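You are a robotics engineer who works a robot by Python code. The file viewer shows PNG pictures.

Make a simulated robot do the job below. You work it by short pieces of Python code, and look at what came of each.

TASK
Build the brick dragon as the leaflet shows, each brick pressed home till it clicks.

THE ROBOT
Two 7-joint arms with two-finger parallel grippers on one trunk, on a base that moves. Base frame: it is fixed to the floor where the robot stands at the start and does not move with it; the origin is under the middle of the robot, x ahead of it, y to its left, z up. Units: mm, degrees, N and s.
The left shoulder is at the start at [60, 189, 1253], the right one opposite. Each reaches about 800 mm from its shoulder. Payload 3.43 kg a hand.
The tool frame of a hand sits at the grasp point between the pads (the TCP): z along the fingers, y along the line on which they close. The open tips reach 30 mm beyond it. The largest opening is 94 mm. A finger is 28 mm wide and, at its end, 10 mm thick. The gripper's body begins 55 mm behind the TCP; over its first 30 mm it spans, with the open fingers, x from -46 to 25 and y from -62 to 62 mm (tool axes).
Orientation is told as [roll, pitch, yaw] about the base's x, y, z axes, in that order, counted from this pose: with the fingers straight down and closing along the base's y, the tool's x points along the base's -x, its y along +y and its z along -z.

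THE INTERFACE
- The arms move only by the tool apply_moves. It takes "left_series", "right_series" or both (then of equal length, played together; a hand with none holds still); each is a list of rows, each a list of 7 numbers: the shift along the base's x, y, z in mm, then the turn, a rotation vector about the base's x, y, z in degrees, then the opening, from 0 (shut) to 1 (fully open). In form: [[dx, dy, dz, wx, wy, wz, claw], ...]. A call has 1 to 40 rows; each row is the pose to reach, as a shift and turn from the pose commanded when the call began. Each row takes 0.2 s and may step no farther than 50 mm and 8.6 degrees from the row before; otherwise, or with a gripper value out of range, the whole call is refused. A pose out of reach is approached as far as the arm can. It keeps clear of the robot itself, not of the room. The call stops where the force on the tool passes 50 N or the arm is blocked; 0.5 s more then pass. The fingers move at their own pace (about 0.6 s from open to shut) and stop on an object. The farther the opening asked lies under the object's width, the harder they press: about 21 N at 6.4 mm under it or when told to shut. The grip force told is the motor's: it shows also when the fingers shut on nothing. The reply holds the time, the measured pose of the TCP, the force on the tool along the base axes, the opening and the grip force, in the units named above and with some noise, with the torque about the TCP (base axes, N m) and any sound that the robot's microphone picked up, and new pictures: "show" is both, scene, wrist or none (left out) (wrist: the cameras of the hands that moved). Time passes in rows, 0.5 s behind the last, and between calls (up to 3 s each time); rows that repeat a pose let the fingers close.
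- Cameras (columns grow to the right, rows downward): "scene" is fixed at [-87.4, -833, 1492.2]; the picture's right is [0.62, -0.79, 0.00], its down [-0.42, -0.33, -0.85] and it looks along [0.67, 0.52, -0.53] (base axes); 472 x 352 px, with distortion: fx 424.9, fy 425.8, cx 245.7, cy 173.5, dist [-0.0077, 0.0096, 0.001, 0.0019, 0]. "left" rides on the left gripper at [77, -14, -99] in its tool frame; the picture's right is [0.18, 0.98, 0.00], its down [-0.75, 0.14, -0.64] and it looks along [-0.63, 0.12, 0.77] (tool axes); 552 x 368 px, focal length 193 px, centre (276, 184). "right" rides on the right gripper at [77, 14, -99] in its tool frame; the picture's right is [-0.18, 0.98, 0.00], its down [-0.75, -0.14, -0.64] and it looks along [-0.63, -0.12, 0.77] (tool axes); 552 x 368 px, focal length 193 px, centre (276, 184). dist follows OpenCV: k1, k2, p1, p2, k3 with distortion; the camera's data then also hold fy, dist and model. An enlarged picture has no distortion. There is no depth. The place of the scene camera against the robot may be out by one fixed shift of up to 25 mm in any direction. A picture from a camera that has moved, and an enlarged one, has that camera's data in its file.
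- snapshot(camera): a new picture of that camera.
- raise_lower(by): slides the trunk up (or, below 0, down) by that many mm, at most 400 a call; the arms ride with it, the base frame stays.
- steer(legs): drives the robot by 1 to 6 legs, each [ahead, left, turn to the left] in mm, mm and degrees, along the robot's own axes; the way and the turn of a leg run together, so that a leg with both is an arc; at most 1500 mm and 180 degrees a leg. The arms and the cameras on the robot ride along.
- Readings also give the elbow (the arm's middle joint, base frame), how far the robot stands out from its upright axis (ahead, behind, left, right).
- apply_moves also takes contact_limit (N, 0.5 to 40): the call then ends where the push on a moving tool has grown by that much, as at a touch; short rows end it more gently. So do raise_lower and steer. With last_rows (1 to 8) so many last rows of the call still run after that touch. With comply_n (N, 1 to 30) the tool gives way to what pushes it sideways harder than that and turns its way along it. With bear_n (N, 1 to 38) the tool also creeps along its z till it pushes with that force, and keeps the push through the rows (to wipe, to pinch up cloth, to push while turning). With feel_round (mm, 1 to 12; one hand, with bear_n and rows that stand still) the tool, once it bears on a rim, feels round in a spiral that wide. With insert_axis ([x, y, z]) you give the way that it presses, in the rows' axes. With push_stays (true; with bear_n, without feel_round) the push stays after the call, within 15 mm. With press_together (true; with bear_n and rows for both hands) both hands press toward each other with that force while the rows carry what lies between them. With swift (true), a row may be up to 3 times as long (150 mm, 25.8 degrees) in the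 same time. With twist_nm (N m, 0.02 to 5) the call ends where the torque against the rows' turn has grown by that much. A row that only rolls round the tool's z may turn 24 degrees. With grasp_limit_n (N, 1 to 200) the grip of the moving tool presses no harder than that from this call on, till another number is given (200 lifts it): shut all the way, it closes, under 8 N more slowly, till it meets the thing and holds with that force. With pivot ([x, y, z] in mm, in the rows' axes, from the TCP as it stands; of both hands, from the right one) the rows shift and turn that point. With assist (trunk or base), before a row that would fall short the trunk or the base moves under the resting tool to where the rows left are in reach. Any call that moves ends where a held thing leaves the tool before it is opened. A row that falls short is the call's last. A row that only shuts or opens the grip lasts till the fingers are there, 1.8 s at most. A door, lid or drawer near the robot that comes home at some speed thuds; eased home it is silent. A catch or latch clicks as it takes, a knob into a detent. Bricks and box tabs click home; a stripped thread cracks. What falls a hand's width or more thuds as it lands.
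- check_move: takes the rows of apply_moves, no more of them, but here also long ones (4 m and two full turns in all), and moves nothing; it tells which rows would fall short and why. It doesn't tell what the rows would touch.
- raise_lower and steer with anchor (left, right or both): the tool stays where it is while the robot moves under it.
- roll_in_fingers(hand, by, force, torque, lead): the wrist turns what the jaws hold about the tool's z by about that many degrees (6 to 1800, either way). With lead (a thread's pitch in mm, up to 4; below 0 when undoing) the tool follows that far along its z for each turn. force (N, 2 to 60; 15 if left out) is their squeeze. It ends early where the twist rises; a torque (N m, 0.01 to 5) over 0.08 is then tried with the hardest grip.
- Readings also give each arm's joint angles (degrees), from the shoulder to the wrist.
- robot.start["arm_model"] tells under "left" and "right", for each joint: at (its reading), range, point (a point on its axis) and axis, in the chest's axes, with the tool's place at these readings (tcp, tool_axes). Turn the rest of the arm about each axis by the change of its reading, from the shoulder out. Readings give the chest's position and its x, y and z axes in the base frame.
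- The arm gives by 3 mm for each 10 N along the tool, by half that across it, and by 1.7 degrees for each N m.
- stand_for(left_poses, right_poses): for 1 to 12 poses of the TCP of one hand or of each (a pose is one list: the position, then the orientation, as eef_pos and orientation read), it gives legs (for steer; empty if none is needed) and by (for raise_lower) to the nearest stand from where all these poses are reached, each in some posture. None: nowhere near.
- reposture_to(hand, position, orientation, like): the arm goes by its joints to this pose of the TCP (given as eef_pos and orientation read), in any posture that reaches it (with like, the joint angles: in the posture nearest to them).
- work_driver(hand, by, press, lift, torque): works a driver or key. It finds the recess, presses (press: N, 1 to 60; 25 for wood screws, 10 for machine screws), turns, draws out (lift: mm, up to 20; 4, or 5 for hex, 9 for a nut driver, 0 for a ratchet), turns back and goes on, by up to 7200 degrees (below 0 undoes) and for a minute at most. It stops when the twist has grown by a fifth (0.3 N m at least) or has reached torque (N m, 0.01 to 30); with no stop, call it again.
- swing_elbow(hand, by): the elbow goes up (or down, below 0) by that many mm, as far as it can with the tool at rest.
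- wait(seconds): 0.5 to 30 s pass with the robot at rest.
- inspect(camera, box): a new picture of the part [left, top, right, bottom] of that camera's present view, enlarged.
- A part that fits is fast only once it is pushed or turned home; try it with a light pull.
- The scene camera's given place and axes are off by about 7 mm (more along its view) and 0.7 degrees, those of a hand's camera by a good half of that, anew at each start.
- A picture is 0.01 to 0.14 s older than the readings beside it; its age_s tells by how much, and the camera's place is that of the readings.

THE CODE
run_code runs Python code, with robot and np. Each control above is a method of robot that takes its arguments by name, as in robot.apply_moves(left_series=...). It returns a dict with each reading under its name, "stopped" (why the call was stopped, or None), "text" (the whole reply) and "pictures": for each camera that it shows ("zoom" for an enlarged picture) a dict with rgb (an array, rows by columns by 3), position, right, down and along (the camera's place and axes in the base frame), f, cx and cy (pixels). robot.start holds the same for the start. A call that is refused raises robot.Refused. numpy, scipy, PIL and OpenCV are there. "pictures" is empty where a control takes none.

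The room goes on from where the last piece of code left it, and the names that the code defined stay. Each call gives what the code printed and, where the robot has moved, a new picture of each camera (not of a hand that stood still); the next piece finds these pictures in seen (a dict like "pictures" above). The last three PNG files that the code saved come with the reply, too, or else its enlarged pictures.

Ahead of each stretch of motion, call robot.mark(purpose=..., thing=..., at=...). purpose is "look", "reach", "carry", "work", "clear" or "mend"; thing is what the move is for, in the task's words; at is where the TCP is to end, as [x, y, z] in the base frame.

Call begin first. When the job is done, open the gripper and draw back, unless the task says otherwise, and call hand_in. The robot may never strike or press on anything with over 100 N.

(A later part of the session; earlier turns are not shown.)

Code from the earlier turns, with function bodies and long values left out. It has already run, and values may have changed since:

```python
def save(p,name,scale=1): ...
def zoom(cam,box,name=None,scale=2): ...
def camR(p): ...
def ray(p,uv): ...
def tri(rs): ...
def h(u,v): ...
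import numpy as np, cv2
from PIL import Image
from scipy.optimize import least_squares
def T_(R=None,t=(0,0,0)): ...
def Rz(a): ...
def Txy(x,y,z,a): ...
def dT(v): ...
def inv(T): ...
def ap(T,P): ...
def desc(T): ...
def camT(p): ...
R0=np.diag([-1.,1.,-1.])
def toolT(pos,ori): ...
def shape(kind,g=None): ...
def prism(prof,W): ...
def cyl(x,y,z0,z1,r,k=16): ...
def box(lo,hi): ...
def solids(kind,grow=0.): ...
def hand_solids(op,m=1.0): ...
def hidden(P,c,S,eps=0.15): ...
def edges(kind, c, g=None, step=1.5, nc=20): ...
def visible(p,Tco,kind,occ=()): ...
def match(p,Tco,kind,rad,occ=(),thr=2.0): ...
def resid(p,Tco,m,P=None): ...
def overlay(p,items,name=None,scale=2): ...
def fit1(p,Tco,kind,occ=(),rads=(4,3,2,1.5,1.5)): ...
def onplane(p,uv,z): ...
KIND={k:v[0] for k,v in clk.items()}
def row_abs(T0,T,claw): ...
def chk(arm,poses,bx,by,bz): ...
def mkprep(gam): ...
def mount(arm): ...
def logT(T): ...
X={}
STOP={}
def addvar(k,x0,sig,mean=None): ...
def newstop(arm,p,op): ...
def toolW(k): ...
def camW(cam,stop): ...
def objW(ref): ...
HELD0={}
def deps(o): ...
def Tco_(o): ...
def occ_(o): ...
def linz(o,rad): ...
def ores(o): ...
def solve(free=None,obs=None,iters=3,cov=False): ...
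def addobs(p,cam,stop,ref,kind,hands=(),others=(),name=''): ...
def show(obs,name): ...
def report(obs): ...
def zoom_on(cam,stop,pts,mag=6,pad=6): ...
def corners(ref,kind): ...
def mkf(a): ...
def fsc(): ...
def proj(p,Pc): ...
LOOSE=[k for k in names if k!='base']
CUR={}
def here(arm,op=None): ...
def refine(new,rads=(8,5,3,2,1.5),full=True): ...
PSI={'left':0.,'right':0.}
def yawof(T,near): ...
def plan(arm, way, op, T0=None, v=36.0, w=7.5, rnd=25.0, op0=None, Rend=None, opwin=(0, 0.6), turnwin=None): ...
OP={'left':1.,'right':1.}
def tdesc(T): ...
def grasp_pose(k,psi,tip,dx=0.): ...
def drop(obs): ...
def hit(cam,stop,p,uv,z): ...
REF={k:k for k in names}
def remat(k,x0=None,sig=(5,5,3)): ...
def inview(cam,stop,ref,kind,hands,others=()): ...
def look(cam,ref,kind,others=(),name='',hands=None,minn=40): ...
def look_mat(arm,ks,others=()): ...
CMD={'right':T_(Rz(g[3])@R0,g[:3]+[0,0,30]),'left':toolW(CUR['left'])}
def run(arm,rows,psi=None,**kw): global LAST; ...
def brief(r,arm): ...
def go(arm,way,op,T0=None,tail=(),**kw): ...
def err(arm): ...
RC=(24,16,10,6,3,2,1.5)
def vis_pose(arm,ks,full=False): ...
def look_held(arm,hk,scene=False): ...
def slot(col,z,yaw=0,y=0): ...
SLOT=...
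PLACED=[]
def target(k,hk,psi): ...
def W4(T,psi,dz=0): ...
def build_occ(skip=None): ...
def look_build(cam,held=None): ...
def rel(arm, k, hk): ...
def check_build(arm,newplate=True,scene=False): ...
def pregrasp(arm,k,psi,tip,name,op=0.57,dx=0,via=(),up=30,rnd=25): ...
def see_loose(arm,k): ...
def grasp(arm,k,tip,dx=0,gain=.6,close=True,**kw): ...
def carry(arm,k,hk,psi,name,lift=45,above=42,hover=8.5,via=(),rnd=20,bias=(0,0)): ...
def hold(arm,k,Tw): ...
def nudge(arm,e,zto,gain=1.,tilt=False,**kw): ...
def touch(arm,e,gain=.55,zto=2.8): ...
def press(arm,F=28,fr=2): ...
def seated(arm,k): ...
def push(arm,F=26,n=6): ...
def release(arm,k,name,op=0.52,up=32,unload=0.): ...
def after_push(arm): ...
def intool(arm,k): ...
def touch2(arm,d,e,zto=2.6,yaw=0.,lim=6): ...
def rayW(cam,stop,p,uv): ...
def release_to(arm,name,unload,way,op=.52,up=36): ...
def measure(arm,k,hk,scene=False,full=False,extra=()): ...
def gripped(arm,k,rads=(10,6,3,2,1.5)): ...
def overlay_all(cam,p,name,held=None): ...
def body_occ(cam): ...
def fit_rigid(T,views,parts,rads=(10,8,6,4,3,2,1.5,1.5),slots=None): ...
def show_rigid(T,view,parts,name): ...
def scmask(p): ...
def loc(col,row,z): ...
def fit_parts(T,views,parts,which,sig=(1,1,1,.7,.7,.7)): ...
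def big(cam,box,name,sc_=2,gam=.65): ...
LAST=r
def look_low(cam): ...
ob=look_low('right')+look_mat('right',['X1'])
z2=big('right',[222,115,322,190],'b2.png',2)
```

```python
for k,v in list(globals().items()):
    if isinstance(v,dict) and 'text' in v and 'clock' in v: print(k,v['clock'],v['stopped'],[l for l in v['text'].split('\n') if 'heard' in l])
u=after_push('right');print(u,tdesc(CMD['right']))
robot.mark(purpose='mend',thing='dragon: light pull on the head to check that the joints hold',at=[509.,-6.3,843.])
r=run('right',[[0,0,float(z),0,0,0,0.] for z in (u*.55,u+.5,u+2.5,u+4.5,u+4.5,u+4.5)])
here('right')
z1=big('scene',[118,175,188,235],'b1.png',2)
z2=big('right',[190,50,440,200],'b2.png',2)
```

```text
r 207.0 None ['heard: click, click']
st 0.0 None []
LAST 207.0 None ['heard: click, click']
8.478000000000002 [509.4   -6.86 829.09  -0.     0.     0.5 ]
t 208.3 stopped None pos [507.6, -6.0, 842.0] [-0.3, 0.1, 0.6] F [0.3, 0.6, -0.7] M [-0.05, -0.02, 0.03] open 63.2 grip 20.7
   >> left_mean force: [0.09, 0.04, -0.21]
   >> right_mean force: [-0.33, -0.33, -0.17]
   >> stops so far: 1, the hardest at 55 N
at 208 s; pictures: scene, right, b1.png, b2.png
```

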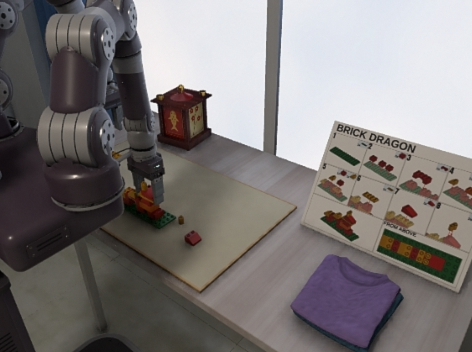

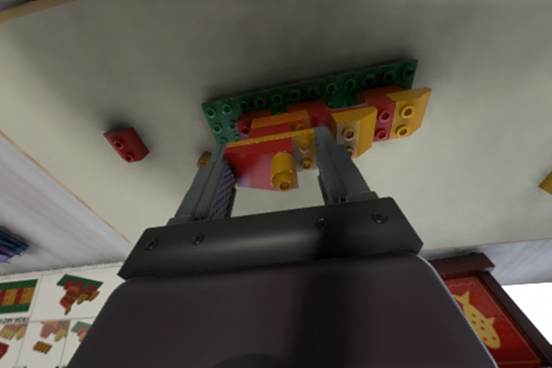

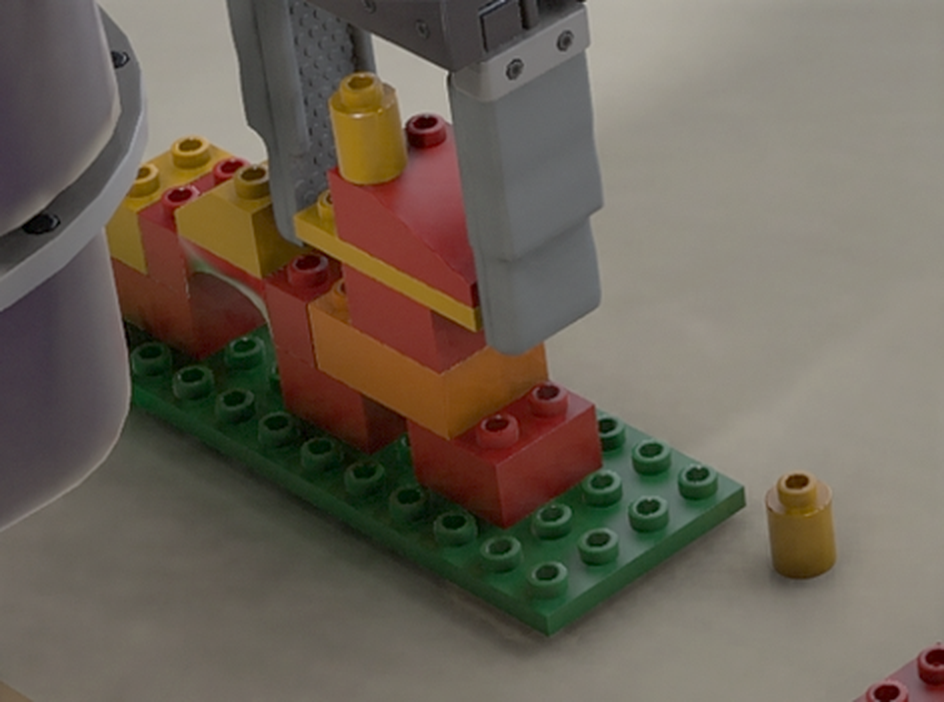

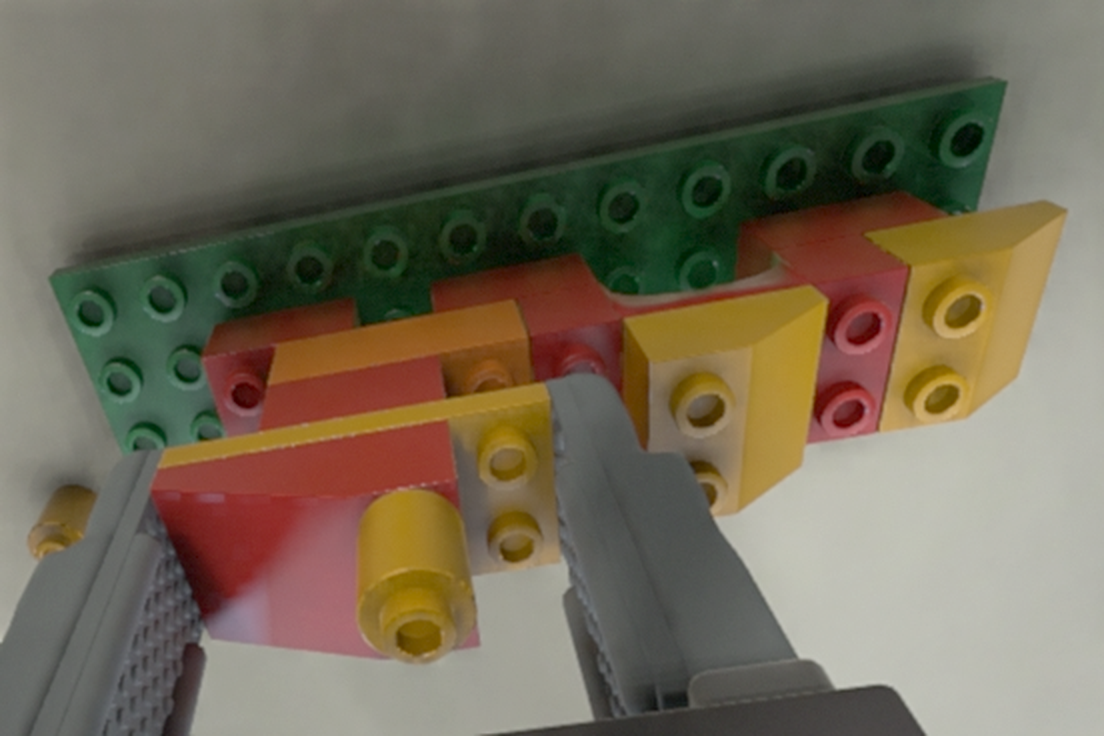

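```python
c=W4(CMD['right'],PSI['right']);print(c)
sh=np.array([-15.,26.])
robot.mark(purpose='mend',thing='dragon: set it back toward its first place on the mat',at=[float(c[0]+sh[0]),float(c[1]+sh[1]),838.5])
rows=[[float(sh[0]*a),float(sh[1]*a),z,0,0,0,0.] for a,z in ((.1,1.),(.35,1.8),(.65,1.8),(.9,1.),(1,-.5),(1,-2.2),(1,-3.8))]
r=run('right',rows,contact_limit=4)
here('right')
ex=look_mat('right',['X1','H1'],build_occ());refine(ex,rads=RC,full=False)
x0=X[REF['base']]+[sh[0],sh[1],0];remat('base',x0,(3,3,1.5))
nb=look_low('right');refine(nb,rads=(32,)+RC,full=False)
print(tdesc(toolW(CUR['right'])),err('right'),X[REF['base']].round(2))
show([nb[0]],'o1.png')
z1=big('scene',[112,170,182,230],'b1.png',2)
```

```text
[509.4023258   -6.86386184 842.06953022   0.5       ]
t 210.4 stopped None pos [493.5, 21.3, 838.1] [-0.2, 0.0, 0.6] F [-0.2, 0.4, -0.1] M [0.0, -0.03, 0.0] open 63.2 grip 21.3
   >> stops so far: 1, the hardest at 55 N
right st95 X1 n 236 med 0.32 chi 4.0
right st95 H1 n 65 med 0.24 chi 1.3
right st95 base n 736 med 0.13 chi 3.7
right st95 onR4 n 80 med 0.44 chi 5.1
right st95 onA n 164 med 0.38 chi 5.2
right st95 onSA n 171 med 0.39 chi 6.2
right st95 onO n 67 med 0.50 chi 3.8
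right st95 onSB n 93 med 0.42 chi 8.2
[493.97  19.85 838.22  -0.22  -0.13   0.32] [-0.43  0.72 -0.05 -0.22 -0.13 -0.18] [493.75  51.55 -89.55]
at 210 s; pictures: scene, right, o1.png, b1.png
```

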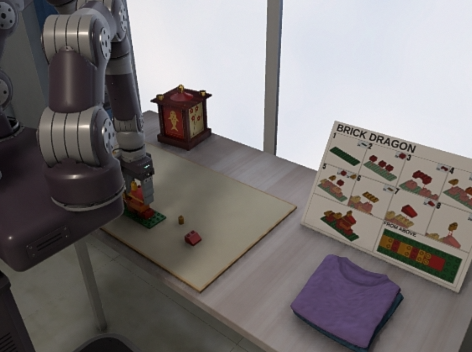

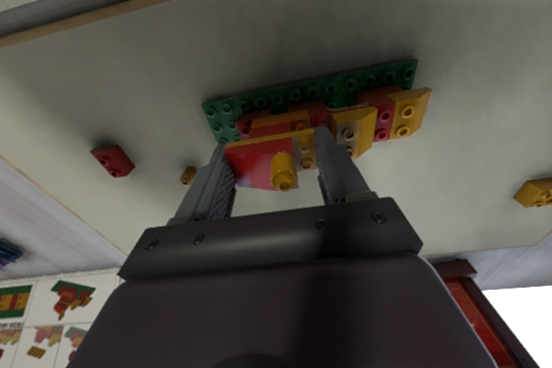

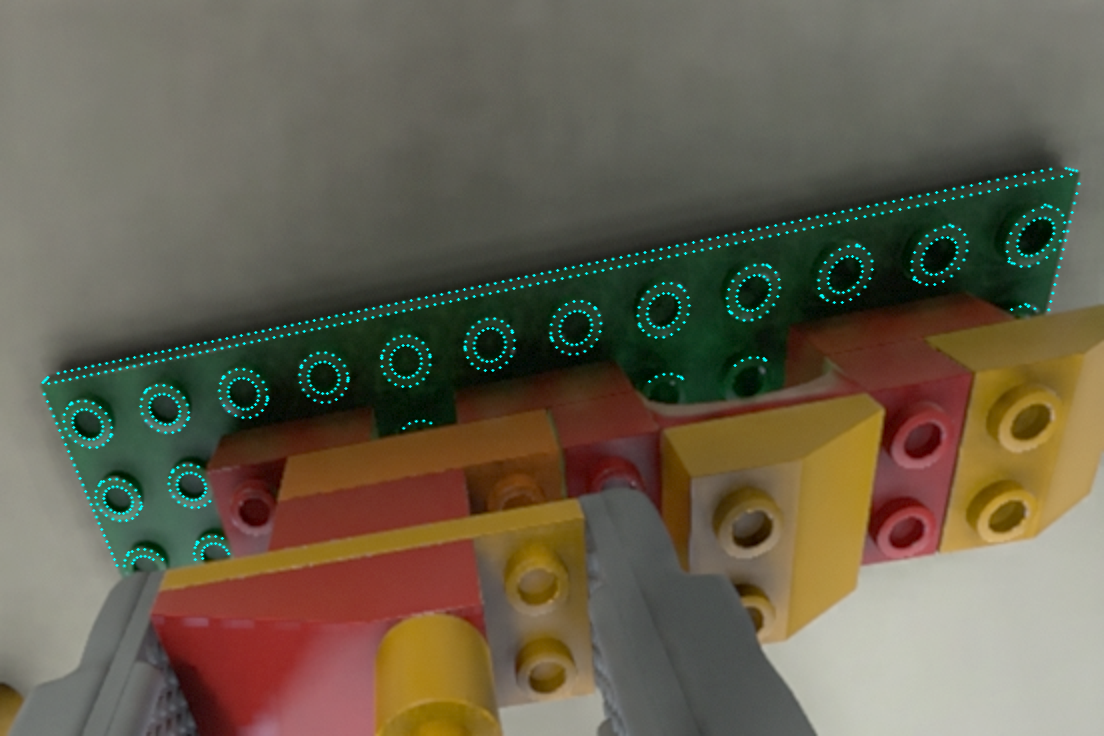

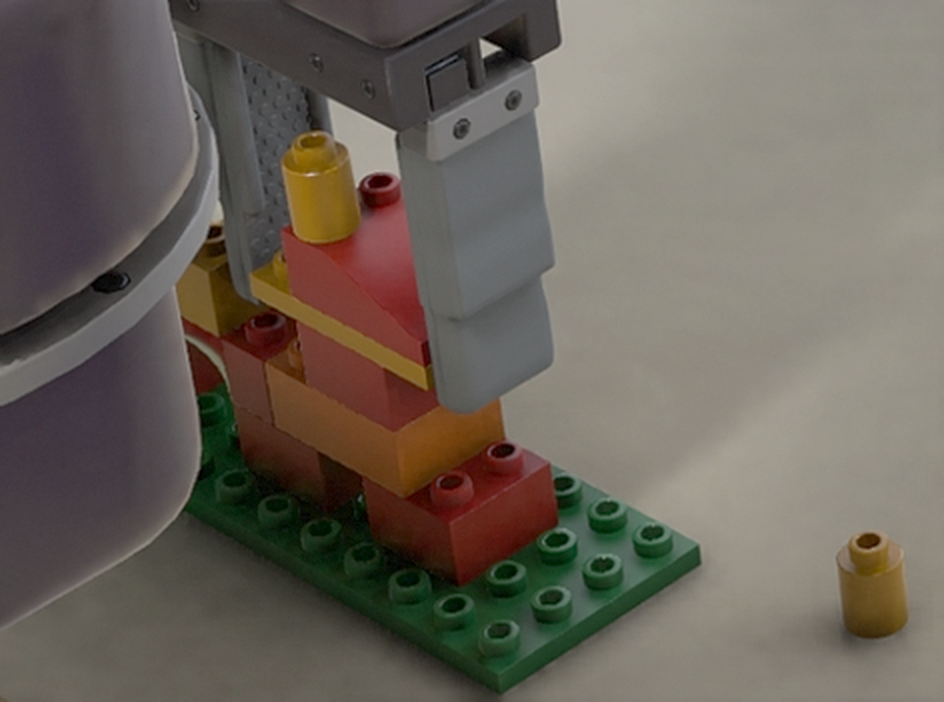

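```python
from scipy.spatial.transform import Slerp
def aabbs():
    B={}
    for k in PLACED:
        c=corners(('on',REF['base'],SLOT[k]),KIND[k]);B[k]=(c.min(0),c.max(0))
    c=corners(('mat',REF['base']),'base');B['base']=(c.min(0),c.max(0))
    for k in LOOSE:
        c=corners(('mat',REF[k]),KIND[k]);B[k]=(c.min(0),c.max(0))
    return B
def handboxes(p,w,held=None):
    # tool nearly vertical, psi~0 ; p TCP, w opening mm
    L={}
    for s in (1,-1):
        a,b=sorted((s*w/2,s*(w/2+11)));L['tip%+d'%s]=(p+[-14,a,-30],p+[14,b,-10])
        a,b=sorted((s*w/2,s*(w/2+17)));L['fin%+d'%s]=(p+[-15,a,-12],p+[15,b,55])
    L['body']=(p+[-25,-62,55],p+[46,62,130]);L['cam']=(p+[-105,-20,75],p+[-40,50,140])
    if held is not None: L['held']=(p+held+[-8,-8,0],p+held+[8,8,24])
    return L
def clearance(rows,T0,op0,held=None,skip=()):
    B=aabbs();P=np.array([[0,0,0]]+[q[:3] for q in rows])+T0[:3,3];O=np.array([op0]+[q[6] for q in rows])*94;n=len(P);t=np.arange(n)
    best={}
    for s in np.arange(0,n+1,.1):
        p=np.array([np.interp(s,t,P[:,i]) for i in range(3)])
        for lead in (-.5,0,1,2):
            w=np.interp(s+lead,t,O)
            for hn,(a,b) in handboxes(p,w,held).items():
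                for k,(c,d) in B.items():
                    if k in skip: continue
                    g=np.linalg.norm(np.maximum(0,np.maximum(c-b,a-d)))
                    if g<best.get((hn,k),(1e9,))[0]: best[(hn,k)]=(round(float(g),1),round(float(s),1))
    for kk,v in sorted(best.items(),key=lambda x:x[1])[:12]: print(kk,v)
print({k:(v[0].round(1),v[1].round(1)) for k,v in aabbs().items()})
gH=grasp_pose(REF['H1'],1.0,4.5,5.5);print(gH)
c=W4(CMD['right'],PSI['right'])
way=[[c[0],c[1],914,c[3]],[gH[0]-8,-62,908,1.0],gH+[0,0,50,0],gH+[0,0,30,0]]
rows,psi=plan('right',way,0.4,T0=CMD['right'],op0=0.745,rnd=22,opwin=(0.55,0.9))
rows=[[0,0,0,0,0,0,0.745]]+rows
for q in rows: print(np.round(np.array(q[:3])+c[:3],1),np.round(q[3:],2))
clearance(rows[1:],CMD['right'],0.745)
```

```text
{'R1': (array([477.3,  99.6, 754.6]), array([509.2, 131.4, 778.2])), 'R3': (array([477.8,  35.6, 754.6]), array([509.7,  67.4, 778.2])), 'R4': (array([478.2, -12.4, 754.6]), array([510. ,  19.5, 778.2])), 'A': (array([477.5,  51.6, 773.8]), array([509.5, 115.4, 797.4])), 'SA': (array([477.2, 115.6, 773.8]), array([509. , 147.4, 797.4])), 'O': (array([478. ,   3.6, 773.8]), array([509.9,  51.5, 797.4])), 'SB': (array([477.6,  67.6, 793. ]), array([509.4,  99.4, 816.6])), 'R2': (array([478.1,   3.6, 793. ]), array([509.9,  35.5, 816.6])), 'P': (array([478. , -12.4, 812.2]), array([510. ,  51.5, 823. ])), 'SH': (array([478.1, -12.4, 818.6]), array([510. ,  35.5, 842.2])), 'H2': (array([478.1,  19.6, 837.8]), array([493.8,  35.3, 861.4])), 'base': (array([461.2, -44.5, 748.2]), array([526.3, 147.6, 759.2])), 'H1': (array([ 527.9, -101.4,  748.2]), array([547.1, -82.2, 771.8])), 'X1': (array([ 487.6, -187.8,  748.2]), array([ 519.5, -156. ,  771.8]))}
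[542.98744637 -91.70405795 782.65350732   1.        ]
[494.4  19.1 838.3] [0.   0.   0.   0.74]
[494.4  19.1 849. ] [ 0.   -0.    0.    0.74]
[494.4  19.1 870.4] [ 0.   -0.    0.    0.74]
[495.8  16.4 901.8] [ 0.   -0.    0.02  0.74]
[510.6 -13.2 911.4] [ 0.   -0.    0.2   0.74]
[526.5 -45.  909.1] [ 0.   -0.    0.39  0.74]
[536.7 -69.2 886.7] [ 0.   -0.    0.49  0.61]
[540.3 -81.5 858.1] [ 0.   -0.    0.5   0.49]
[542.3 -89.  835.9] [ 0.  -0.   0.5  0.4]
[543.  -91.7 820.5] [ 0.  -0.   0.5  0.4]
[543.  -91.7 812.7] [ 0.  -0.   0.5  0.4]
('tip+1', 'SB') (2.5, 0.7)
('tip+1', 'P') (2.7, 0.0)
('tip-1', 'P') (3.5, 0.0)
('tip-1', 'SH') (3.5, 0.0)
('fin-1', 'SH') (3.5, 0.0)
('fin+1', 'P') (4.2, 0.0)
('fin-1', 'P') (4.8, 0.0)
('fin+1', 'SB') (9.7, 0.0)
('tip+1', 'A') (10.9, 0.0)
('tip+1', 'O') (11.2, 0.0)
('tip-1', 'H1') (14.2, 11.9)
('tip+1', 'H2') (14.3, 3.3)
at 210 s; pictures: none, as the robot has not moved
```

```python
rows=[[float(x) for x in q] for q in rows]
ck=robot.check_move(right_series=rows)['text'];print(ck)
assert 'every row' in ck
robot.mark(purpose='reach',thing='second yellow horn',at=[float(x) for x in gH[:3]])
r=run('right',rows,psi)
new=see_loose('right','H1')
intool('right','H1')
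z1=big('scene',[122,175,162,215],'b1.png',2)
z2=big('right',[360,60,552,188],'b2.png',2)
```

```text
every row is in reach
t 213.2 stopped None pos [541.8, -92.9, 814.6] [-0.2, 0.3, 1.3] F [-0.5, 0.1, 0.1] M [0.0, -0.05, 0.01] open 37.2 grip 0.0
   >> stops so far: 1, the hardest at 55 N
right st96 H1 n 133 med 0.41 chi 2.6
right st96 X1 n 256 med 0.37 chi 2.4
moved [-0.08  0.01  0.  ] tool [542.58 -93.05 814.21  -0.2    0.08   1.13] err [-0.41 -1.35  1.56 -0.2   0.08  0.13]
brick in tool [ -5.05   1.6  -66.06   0.22  -0.02 -16.5 ]
at 213 s; pictures: scene, right, o1.png, b1.png, b2.png
```

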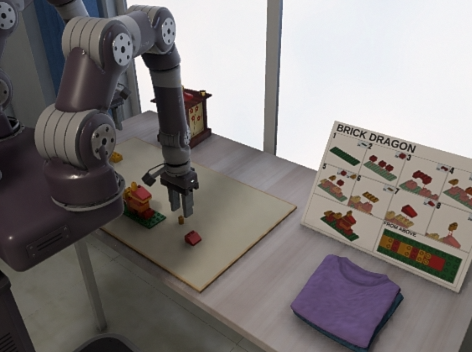

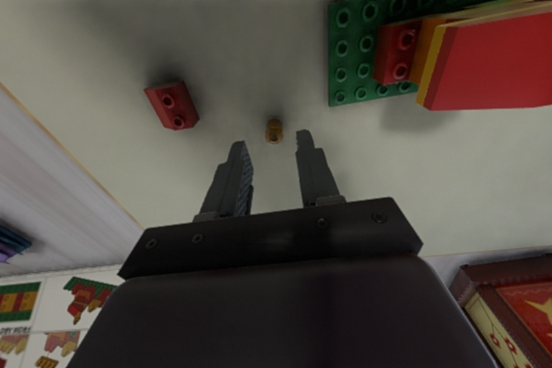

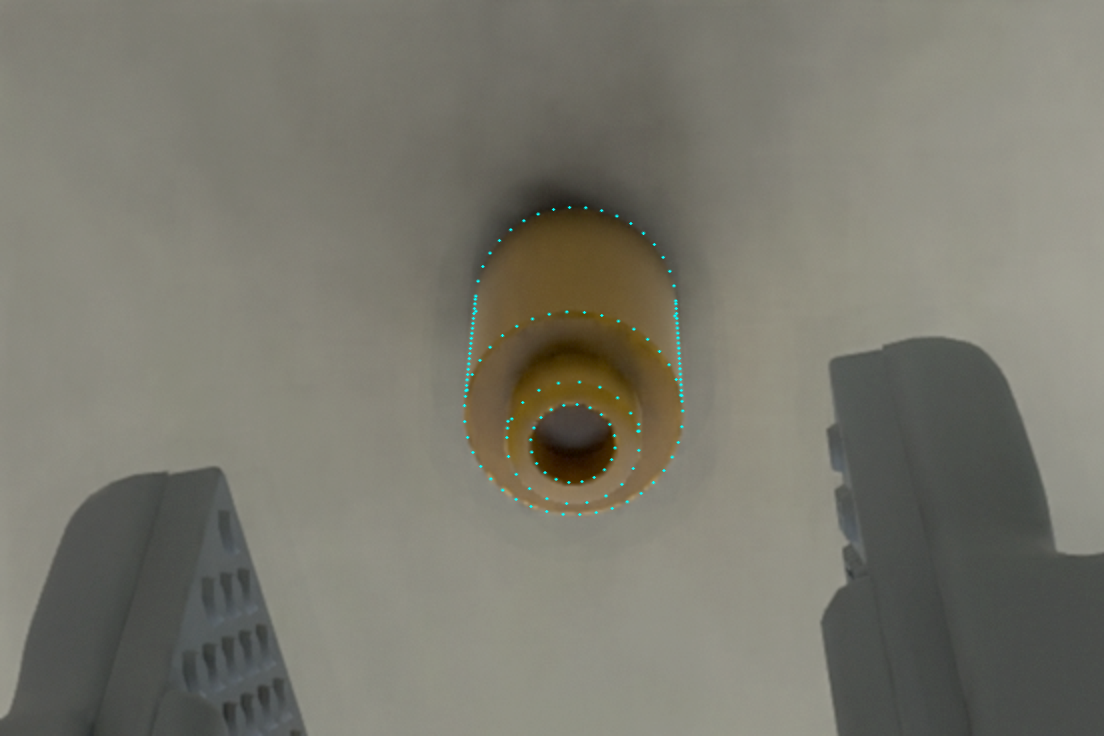

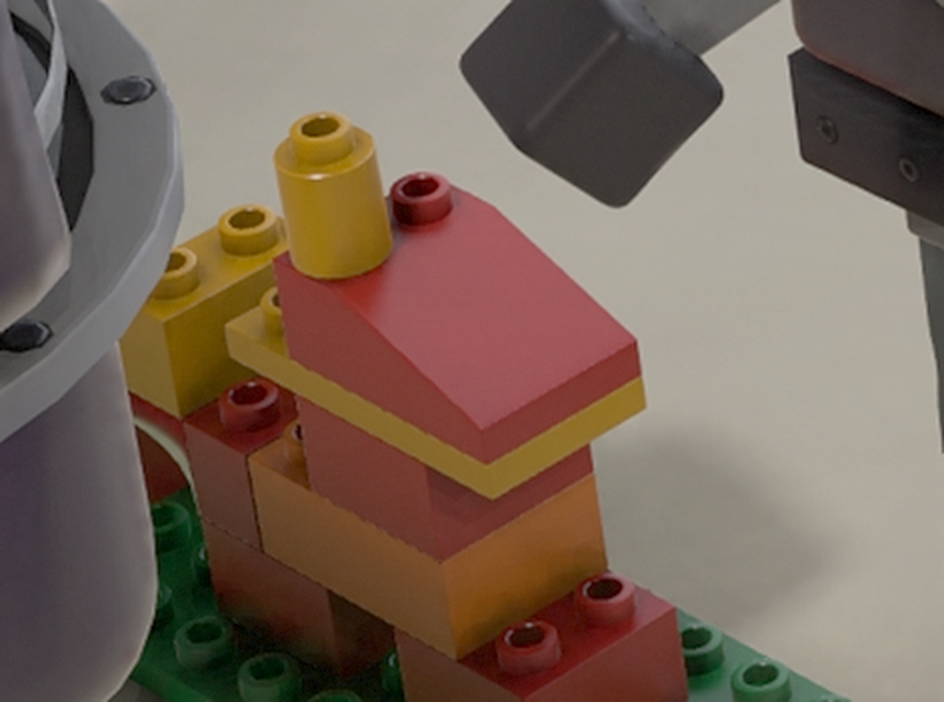

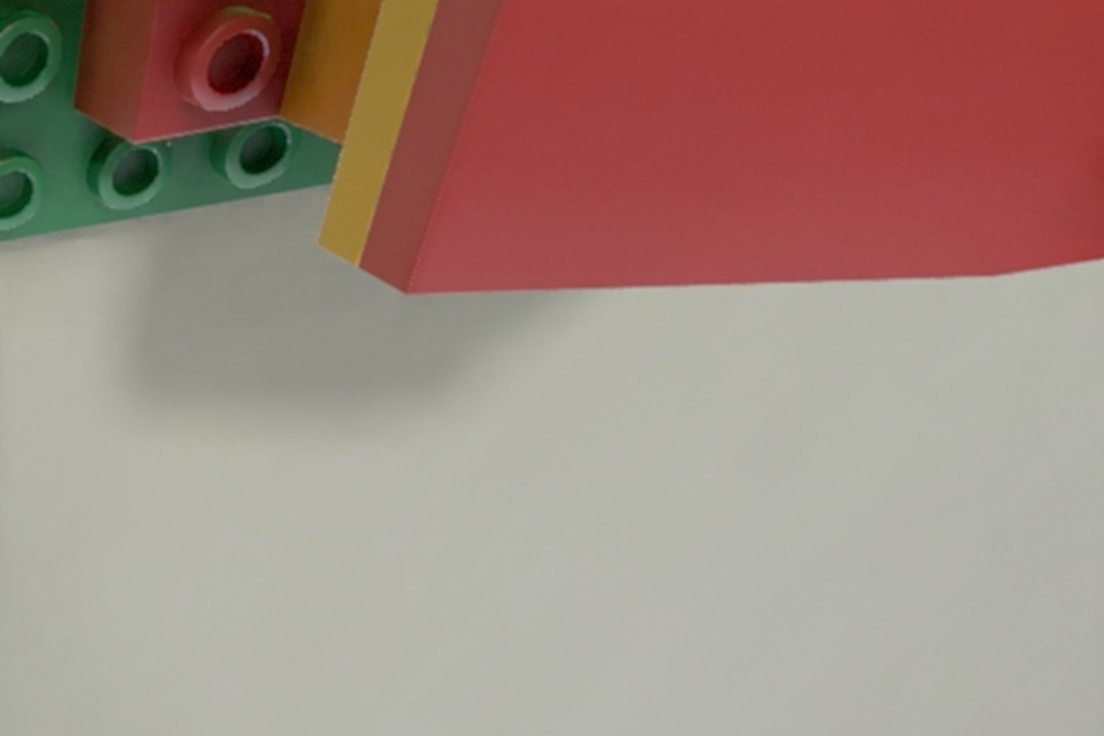

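```python
for k in HELD0:
    if 'H2' in k: print(k,desc(T_(R0)@HELD0[k]@dT(X[k])))
grasp('right','H1',4.5,dx=4.5,gain=.6,close=False,zg=.3)
new=see_loose('right','H1')
intool('right','H1')
z1=big('scene',[165,195,200,235],'b1.png',2)
```

```text
hH2_180 [  0.85  -0.28 -35.29  -0.33   0.01   0.  ]
hH2_182 [  0.94  -0.25 -35.3   -0.36   0.     0.  ]
hH2_185 [  0.95  -0.25 -35.31  -0.42  -0.     0.  ]
hH2_187 [  0.96  -0.26 -35.32  -0.47  -0.01   0.  ]
hH2_189 [  0.96  -0.28 -35.34  -0.49  -0.02   0.  ]
hH2_191 [  0.98  -0.28 -35.34  -0.53  -0.02   0.  ]
hH2_193 [  0.99  -0.27 -35.35  -0.56  -0.03   0.  ]
hH2_198 [  1.1   -0.26 -35.33  -0.55  -0.03   0.  ]
t 214.3 stopped None pos [541.2, -88.9, 783.0] [-0.3, 0.2, 1.3] F [0.1, -0.1, -0.4] M [-0.01, 0.03, -0.02] open 37.2 grip 0.1
   >> stops so far: 1, the hardest at 55 N
right st97 H1 n 124 med 0.39 chi 3.1
right st97 X1 n 241 med 0.30 chi 2.3
moved [-0.19 -0.07  0.  ] tool [540.16 -90.71 783.1   -0.25   0.05   1.16] err [-1.99  0.19  0.92 -0.25  0.04  0.16]
brick in tool [ -2.94  -0.93 -34.96   0.25   0.03 -16.53]
at 214 s; pictures: scene, right, o1.png, b1.png
```

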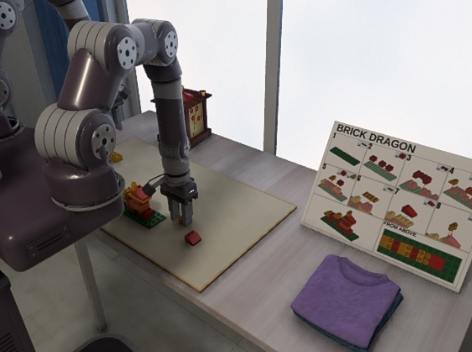

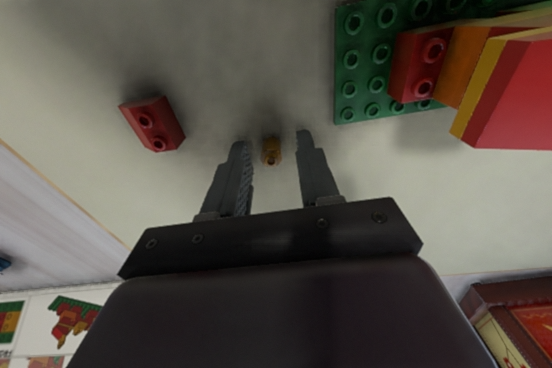

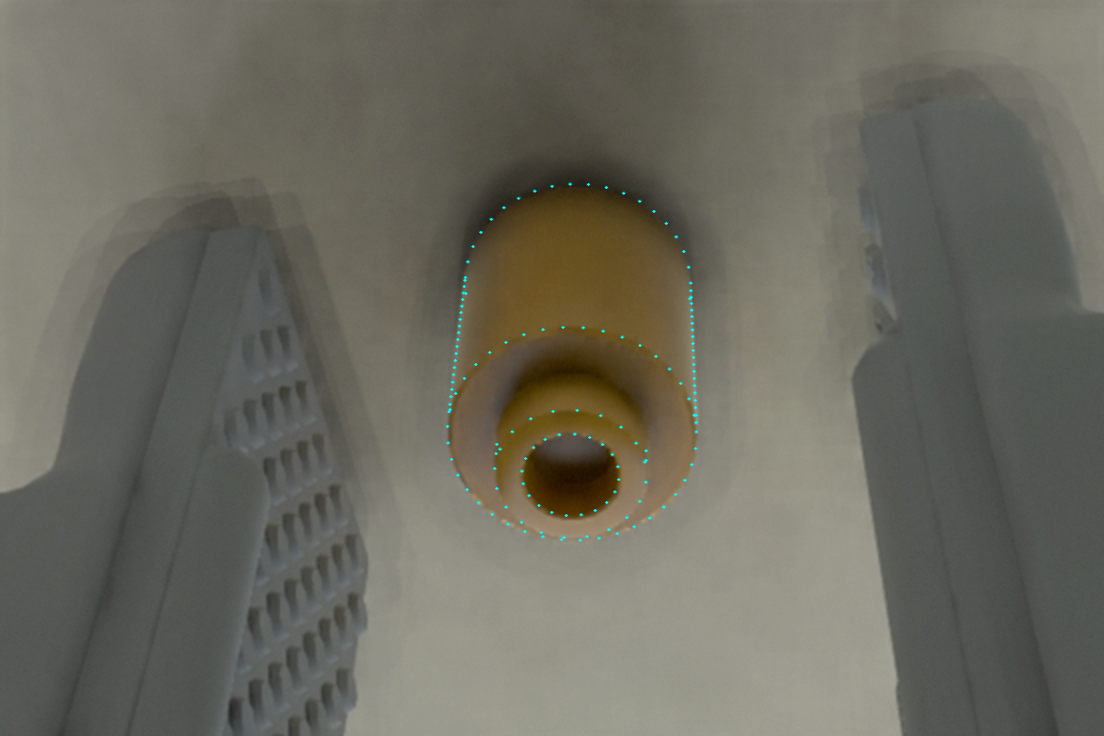

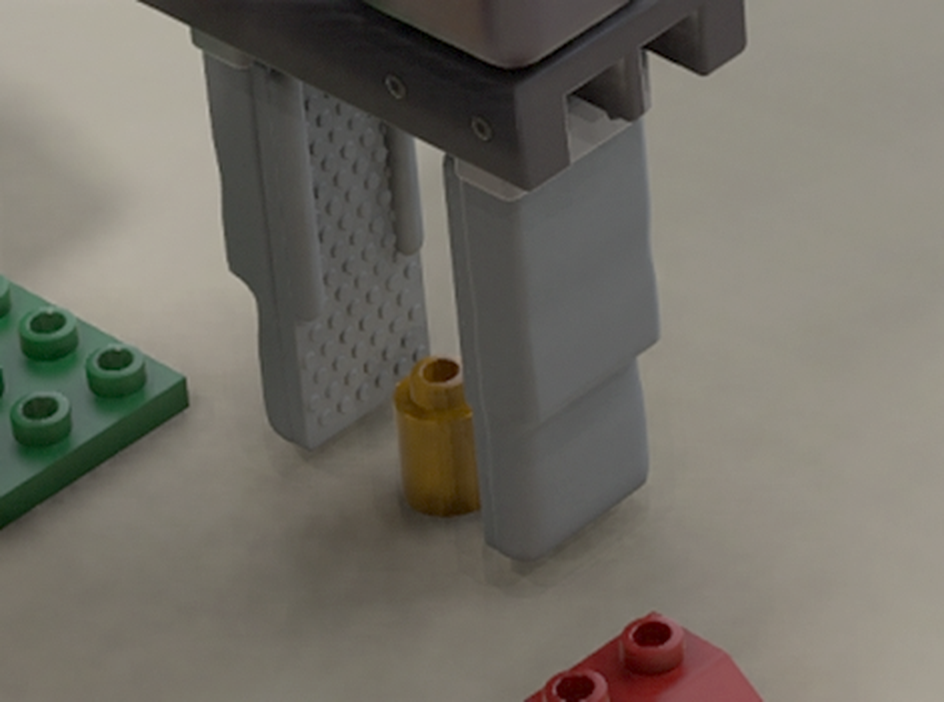

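```python
r=run('right',[[1.5,-0.7,-0.3,0,0,0,OP['right']],[1.5,-0.7,-0.3,0,0,0,0.]])
hk=gripped('right','H1')
z1=big('scene',[165,195,200,235],'b1.png',2)
```

```text
t 215.2 stopped None pos [540.9, -90.4, 781.2] [-0.2, 0.1, 1.3] F [0.0, 0.9, 1.7] M [0.03, 0.01, -0.03] open 15.0 grip 21.1
   >> stops so far: 1, the hardest at 55 N
right st98 X1 n 246 med 0.42 chi 4.3
right st98 base n 564 med 0.28 chi 3.9
right st98 onR4 n 158 med 0.35 chi 3.7
right st98 hH1_224 n 56 med 0.26 chi 0.8
in hand [ -4.79  -0.06 -34.06   0.14   0.04  -0.  ] world [537.3  -91.96 748.17  -0.     0.     0.96] err [-1.58 -0.13  0.35 -0.14 -0.04 -0.04]
at 215 s; pictures: scene, right, o2.png, b1.png
```

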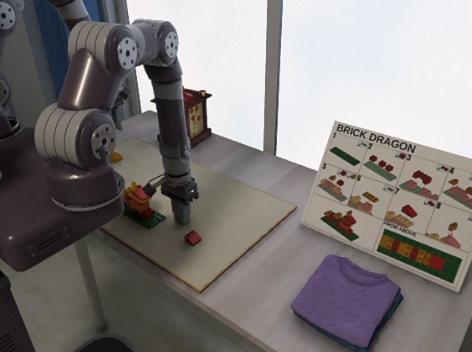

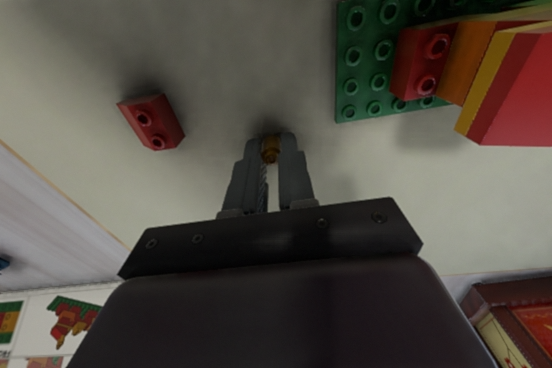

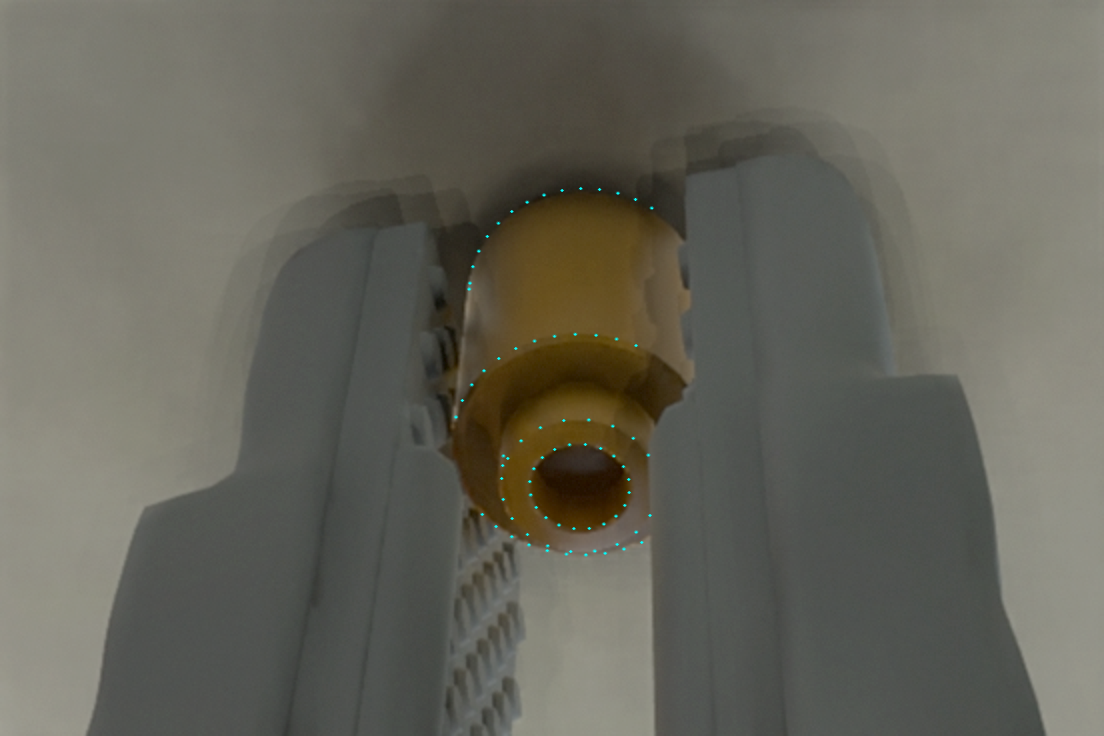

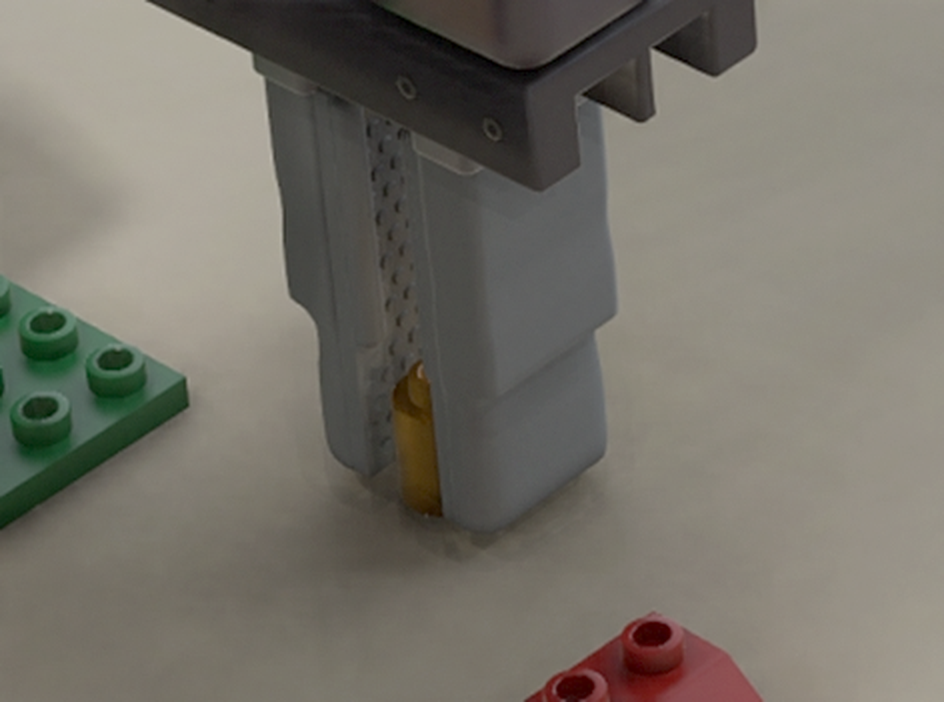

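```python
Tt=target('H1',hk,0.5);w=W4(Tt,0.5);c=W4(CMD['right'],PSI['right']);print(w,c)
way=[c+[0,0,45,0],[w[0]+24,-20,w[2]+34,0.7],w+[7,0,30,0],w+[2.5,0,11,0]]
rows,psi=plan('right',way,0.,T0=CMD['right'],rnd=20,op0=0.)
q=rows[-1];rows+=[[q[0],q[1],q[2]-d]+list(q[3:]) for d in (1.6,2.0)]
for q in rows: print(np.round(np.array(q[:3])+c[:3],1),np.round(q[3:],2))
clearance([list(q[:6])+[15/94] for q in rows],CMD['right'],15/94,held=np.array([-4.8,0,-34.06]),skip=('H1',))
```

```text
[506.69420889  27.79685386 871.82038176   0.5       ] [543.64981052 -91.60032363 781.88548476   1.        ]
[543.6 -91.6 792.5] [0. 0. 0. 0.]
[543.5 -90.9 813.7] [ 0.  0. -0.  0.]
[541.  -76.8 841.9] [ 0.    0.   -0.06  0.  ]
[536.8 -53.9 868.5] [ 0.    0.   -0.16  0.  ]
[532.5 -30.1 894.3] [ 0.    0.   -0.26  0.  ]
[524.4  -2.3 904. ] [ 0.    0.   -0.37  0.  ]
[516.3  19.3 900.8] [ 0.    0.   -0.46  0.  ]
[511.   27.8 890.4] [ 0.   0.  -0.5  0. ]
[509.2  27.8 882.8] [ 0.   0.  -0.5  0. ]
[509.2  27.8 881.2] [ 0.   0.  -0.5  0. ]
[509.2  27.8 880.8] [ 0.   0.  -0.5  0. ]
('tip+1', 'H2') (1.4, 9.0)
('tip-1', 'H2') (1.4, 9.0)
('held', 'H2') (2.6, 9.0)
('held', 'SH') (4.6, 12.9)
('fin+1', 'H2') (7.4, 11.0)
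('fin-1', 'H2') (7.4, 11.0)
('tip+1', 'SH') (8.6, 11.0)
('tip-1', 'SH') (8.6, 11.0)
('body', 'SH') (19.3, 0.5)
('body', 'P') (23.8, 0.0)
('held', 'P') (23.8, 12.9)
('fin+1', 'SH') (25.1, 4.1)
at 215 s; pictures: none, as the robot has not moved
```

```python
rows=[[float(x) for x in q] for q in rows]
for q in rows[-5:]: q[0]+=0.4
ck=robot.check_move(right_series=rows)['text'];print(ck)
assert 'every row' in ck
robot.mark(purpose='carry',thing='second yellow horn',at=[float(x) for x in w[:3]])
r=run('right',rows,psi)
hk,e,nb,nh=measure('right','H1',hk,extra=['X1'])
z1=big('scene',[122,165,162,205],'b1.png',2)
z2=big('right',[230,115,322,185],'b2.png',2)
ob=overlay_all('right',z2,'o3.png',held=hk)
```

```text
every row is in reach
t 217.6 stopped None pos [508.2, 29.6, 880.8] [-0.1, 0.3, 0.6] F [-0.5, 1.3, -0.9] M [0.03, -0.02, -0.02] open 15.1 grip 20.8
   >> stops so far: 1, the hardest at 55 N
right st99 base n 819 med 0.13 chi 2.7
right st99 onA n 260 med 0.39 chi 6.5
right st99 onSA n 177 med 0.39 chi 6.0
right st99 onSB n 221 med 0.39 chi 8.0
right st99 onP n 148 med 0.39 chi 5.4
right st99 onSH n 85 med 0.72 chi 5.9
right st99 onH2 n 101 med 0.76 chi 9.3
right st99 X1 n 251 med 0.40 chi 5.3
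right st99 hH1_226 n 66 med 0.31 chi 1.0
tool [509.73  29.02 880.54   0.06   0.09   0.5 ] err [ 0.14  1.22 -0.28  0.06  0.09  0.  ] slip [-0.    0.    0.01 -0.   -0.    0.  ] plate [493.74  51.55 -89.57]
brick minus seat [2.97 1.35 8.74 0.19 0.13 0.  ]
at 218 s; pictures: scene, right, b1.png, b2.png, o3.png
```

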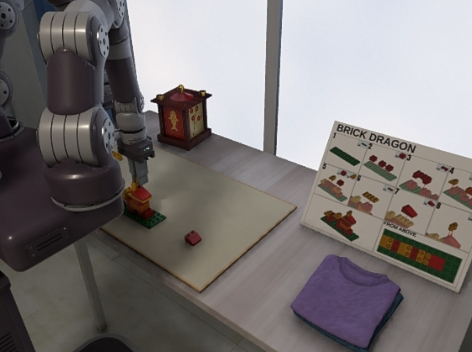

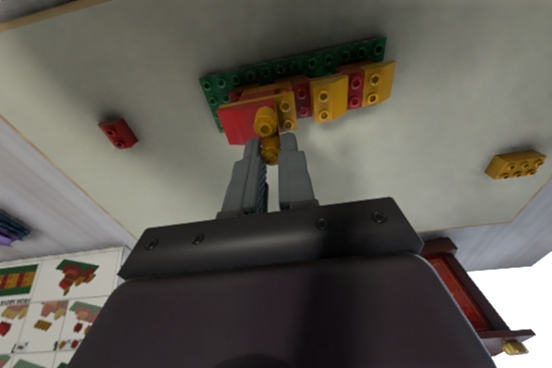

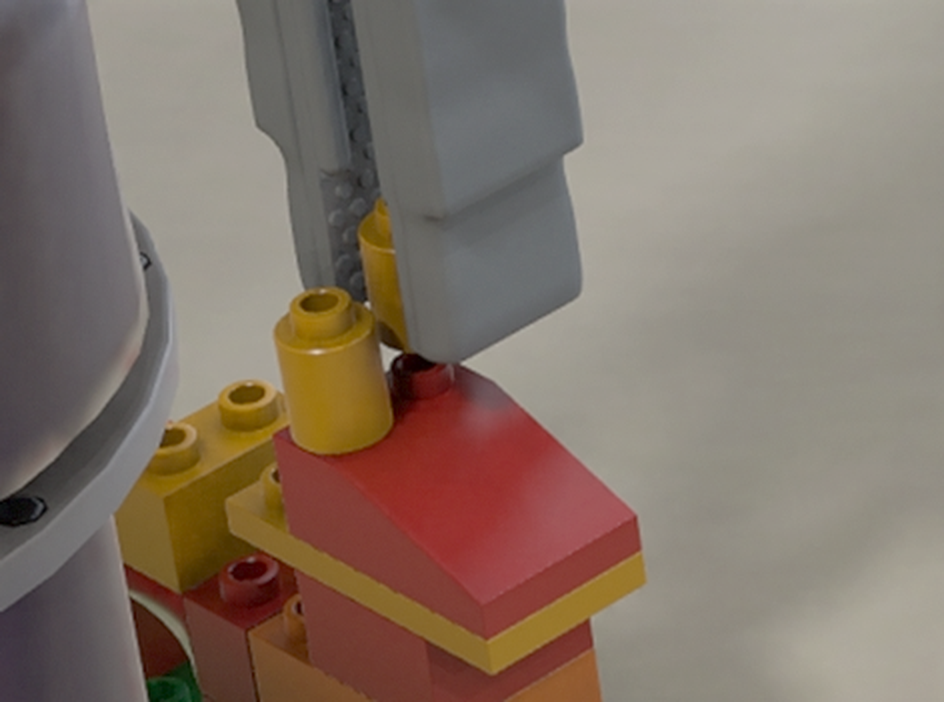

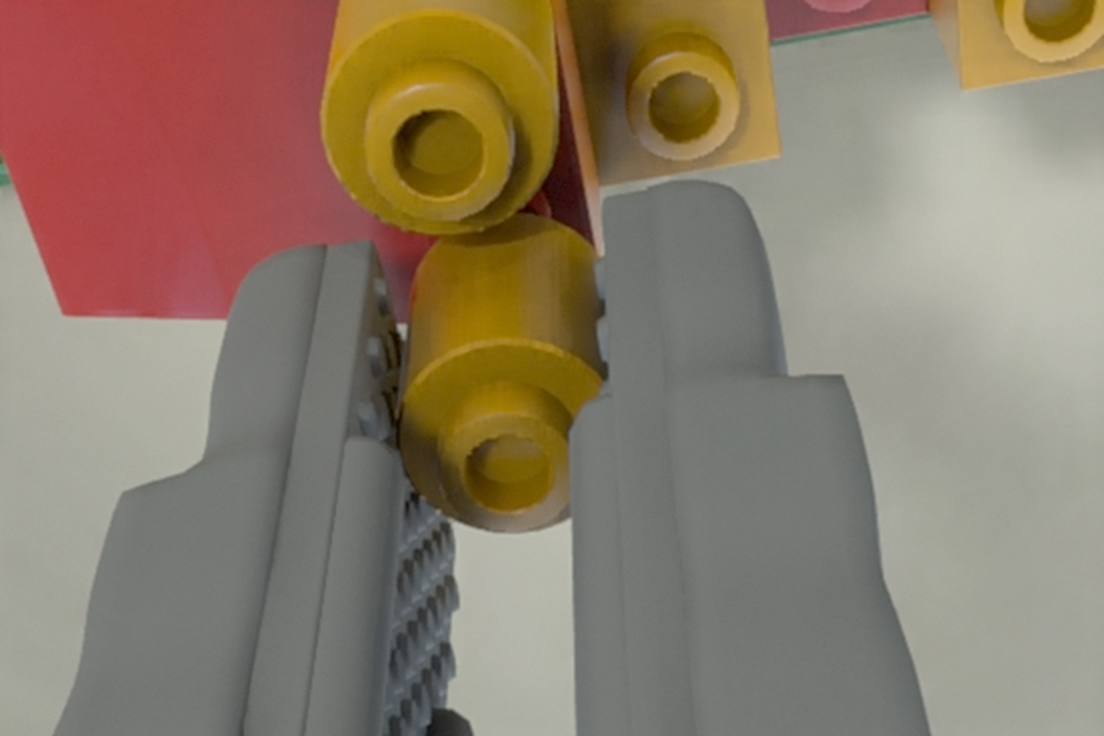

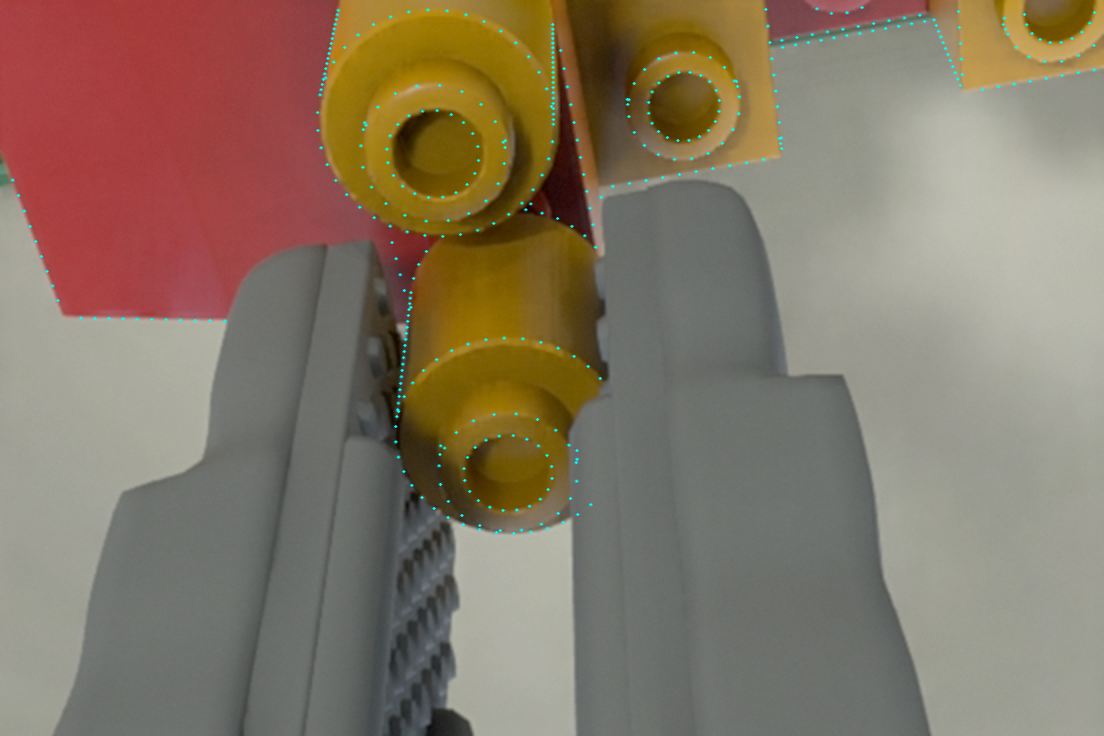

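```python
def avgzoom(cam,box,n=8):
    zs=[robot.inspect(camera=cam,box=box)['pictures']['zoom'] for _ in range(n)]
    z=dict(zs[0]);z['rgb']=np.mean([q['rgb'].astype(float) for q in zs],0).round().astype(np.uint8);return z
def side_fit(hk,name='o4.png',n=6):
    z=avgzoom('scene',[108,158,176,209],n)
    C=camW('scene',None);Ci=inv(C);s=CUR['right']
    Tp={k:objW(('on',REF['base'],SLOT[k])) for k in PLACED}
    Th=objW(('held',hk,s));Tt=toolW(s)
    v=np.zeros(3)
    def S(v): return T_(np.eye(3),v)
    for rad in (5,3,2,1.5):
        MM=[]
        for k in ('H2','SH','P','R2','O'):
            occ=[(S(v)@Ci@Tt,hand_solids(STOP[s]['op'],1.)),(S(v)@Ci@Th,solids('round',.5))]+[(S(v)@Ci@Tp[q],solids(KIND[q],.2)) for q in PLACED if q!=k]
            m=match(z,S(v)@Ci@Tp[k],KIND[k],rad,occ,thr=1.5)
            if m is not None: MM.append((k,m))
        f=lambda u:np.concatenate([resid(z,S(u)@Ci@Tp[k],m) for k,m in MM]+[[u[2]*.2]])
        v=least_squares(f,v,loss='cauchy',f_scale=.5).x
    print('scene shift',v.round(2),[(k,len(m['w']),round(float(np.median(abs(resid(z,S(v)@Ci@Tp[k],m)))),2)) for k,m in MM])
    A=S(v)@Ci
    los=Th[:3,3]+[0,0,19]-camW('right',s)[:3,3];los/=np.linalg.norm(los)
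    d=0.
    occ=[(A@Tt,hand_solids(STOP[s]['op'],.2))]+[(A@Tp[q],solids(KIND[q],.3)) for q in PLACED]
    for rad in (4,3,2):
        m=match(z,A@S(los*d)@Th,'round',rad,occ,thr=1.5)
        if m is None: print('none');break
        d=least_squares(lambda u:resid(z,A@S(los*u[0])@Th,m),[d],loss='cauchy',f_scale=.5).x[0]
        print(rad,len(m['w']),round(d,2),(los*d).round(2))
    items=[(A@Tp[k],KIND[k],[(A@Tt,hand_solids(STOP[s]['op'],0)),(A@Th,solids('round',0))]+[(A@Tp[q],solids(KIND[q],.1)) for q in PLACED if q!=k]) for k in ('H2','SH','P')]+[(A@Th,'round',occ)]
    overlay(z,items,name,scale=6)
    im=Image.open(name);print(im.size)
    w_,h_=im.size;im.crop((int(w_*.33),int(h_*.22),int(w_*.66),int(h_*.66))).save(name)
    return z,A,los,d
z,A,los,d=side_fit(hk)
```

```text
scene shift [-0.81  0.03 -1.18] [('H2', 126, 0.64), ('SH', 126, 0.24), ('P', 94, 0.19), ('R2', 43, 0.1), ('O', 55, 0.31)]
4 38 -0.2 [-0.1   0.02  0.17]
3 39 -0.22 [-0.11  0.02  0.19]
2 39 -0.2 [-0.1   0.02  0.17]
(2832, 2106)
at 218 s; pictures: o4.png
```

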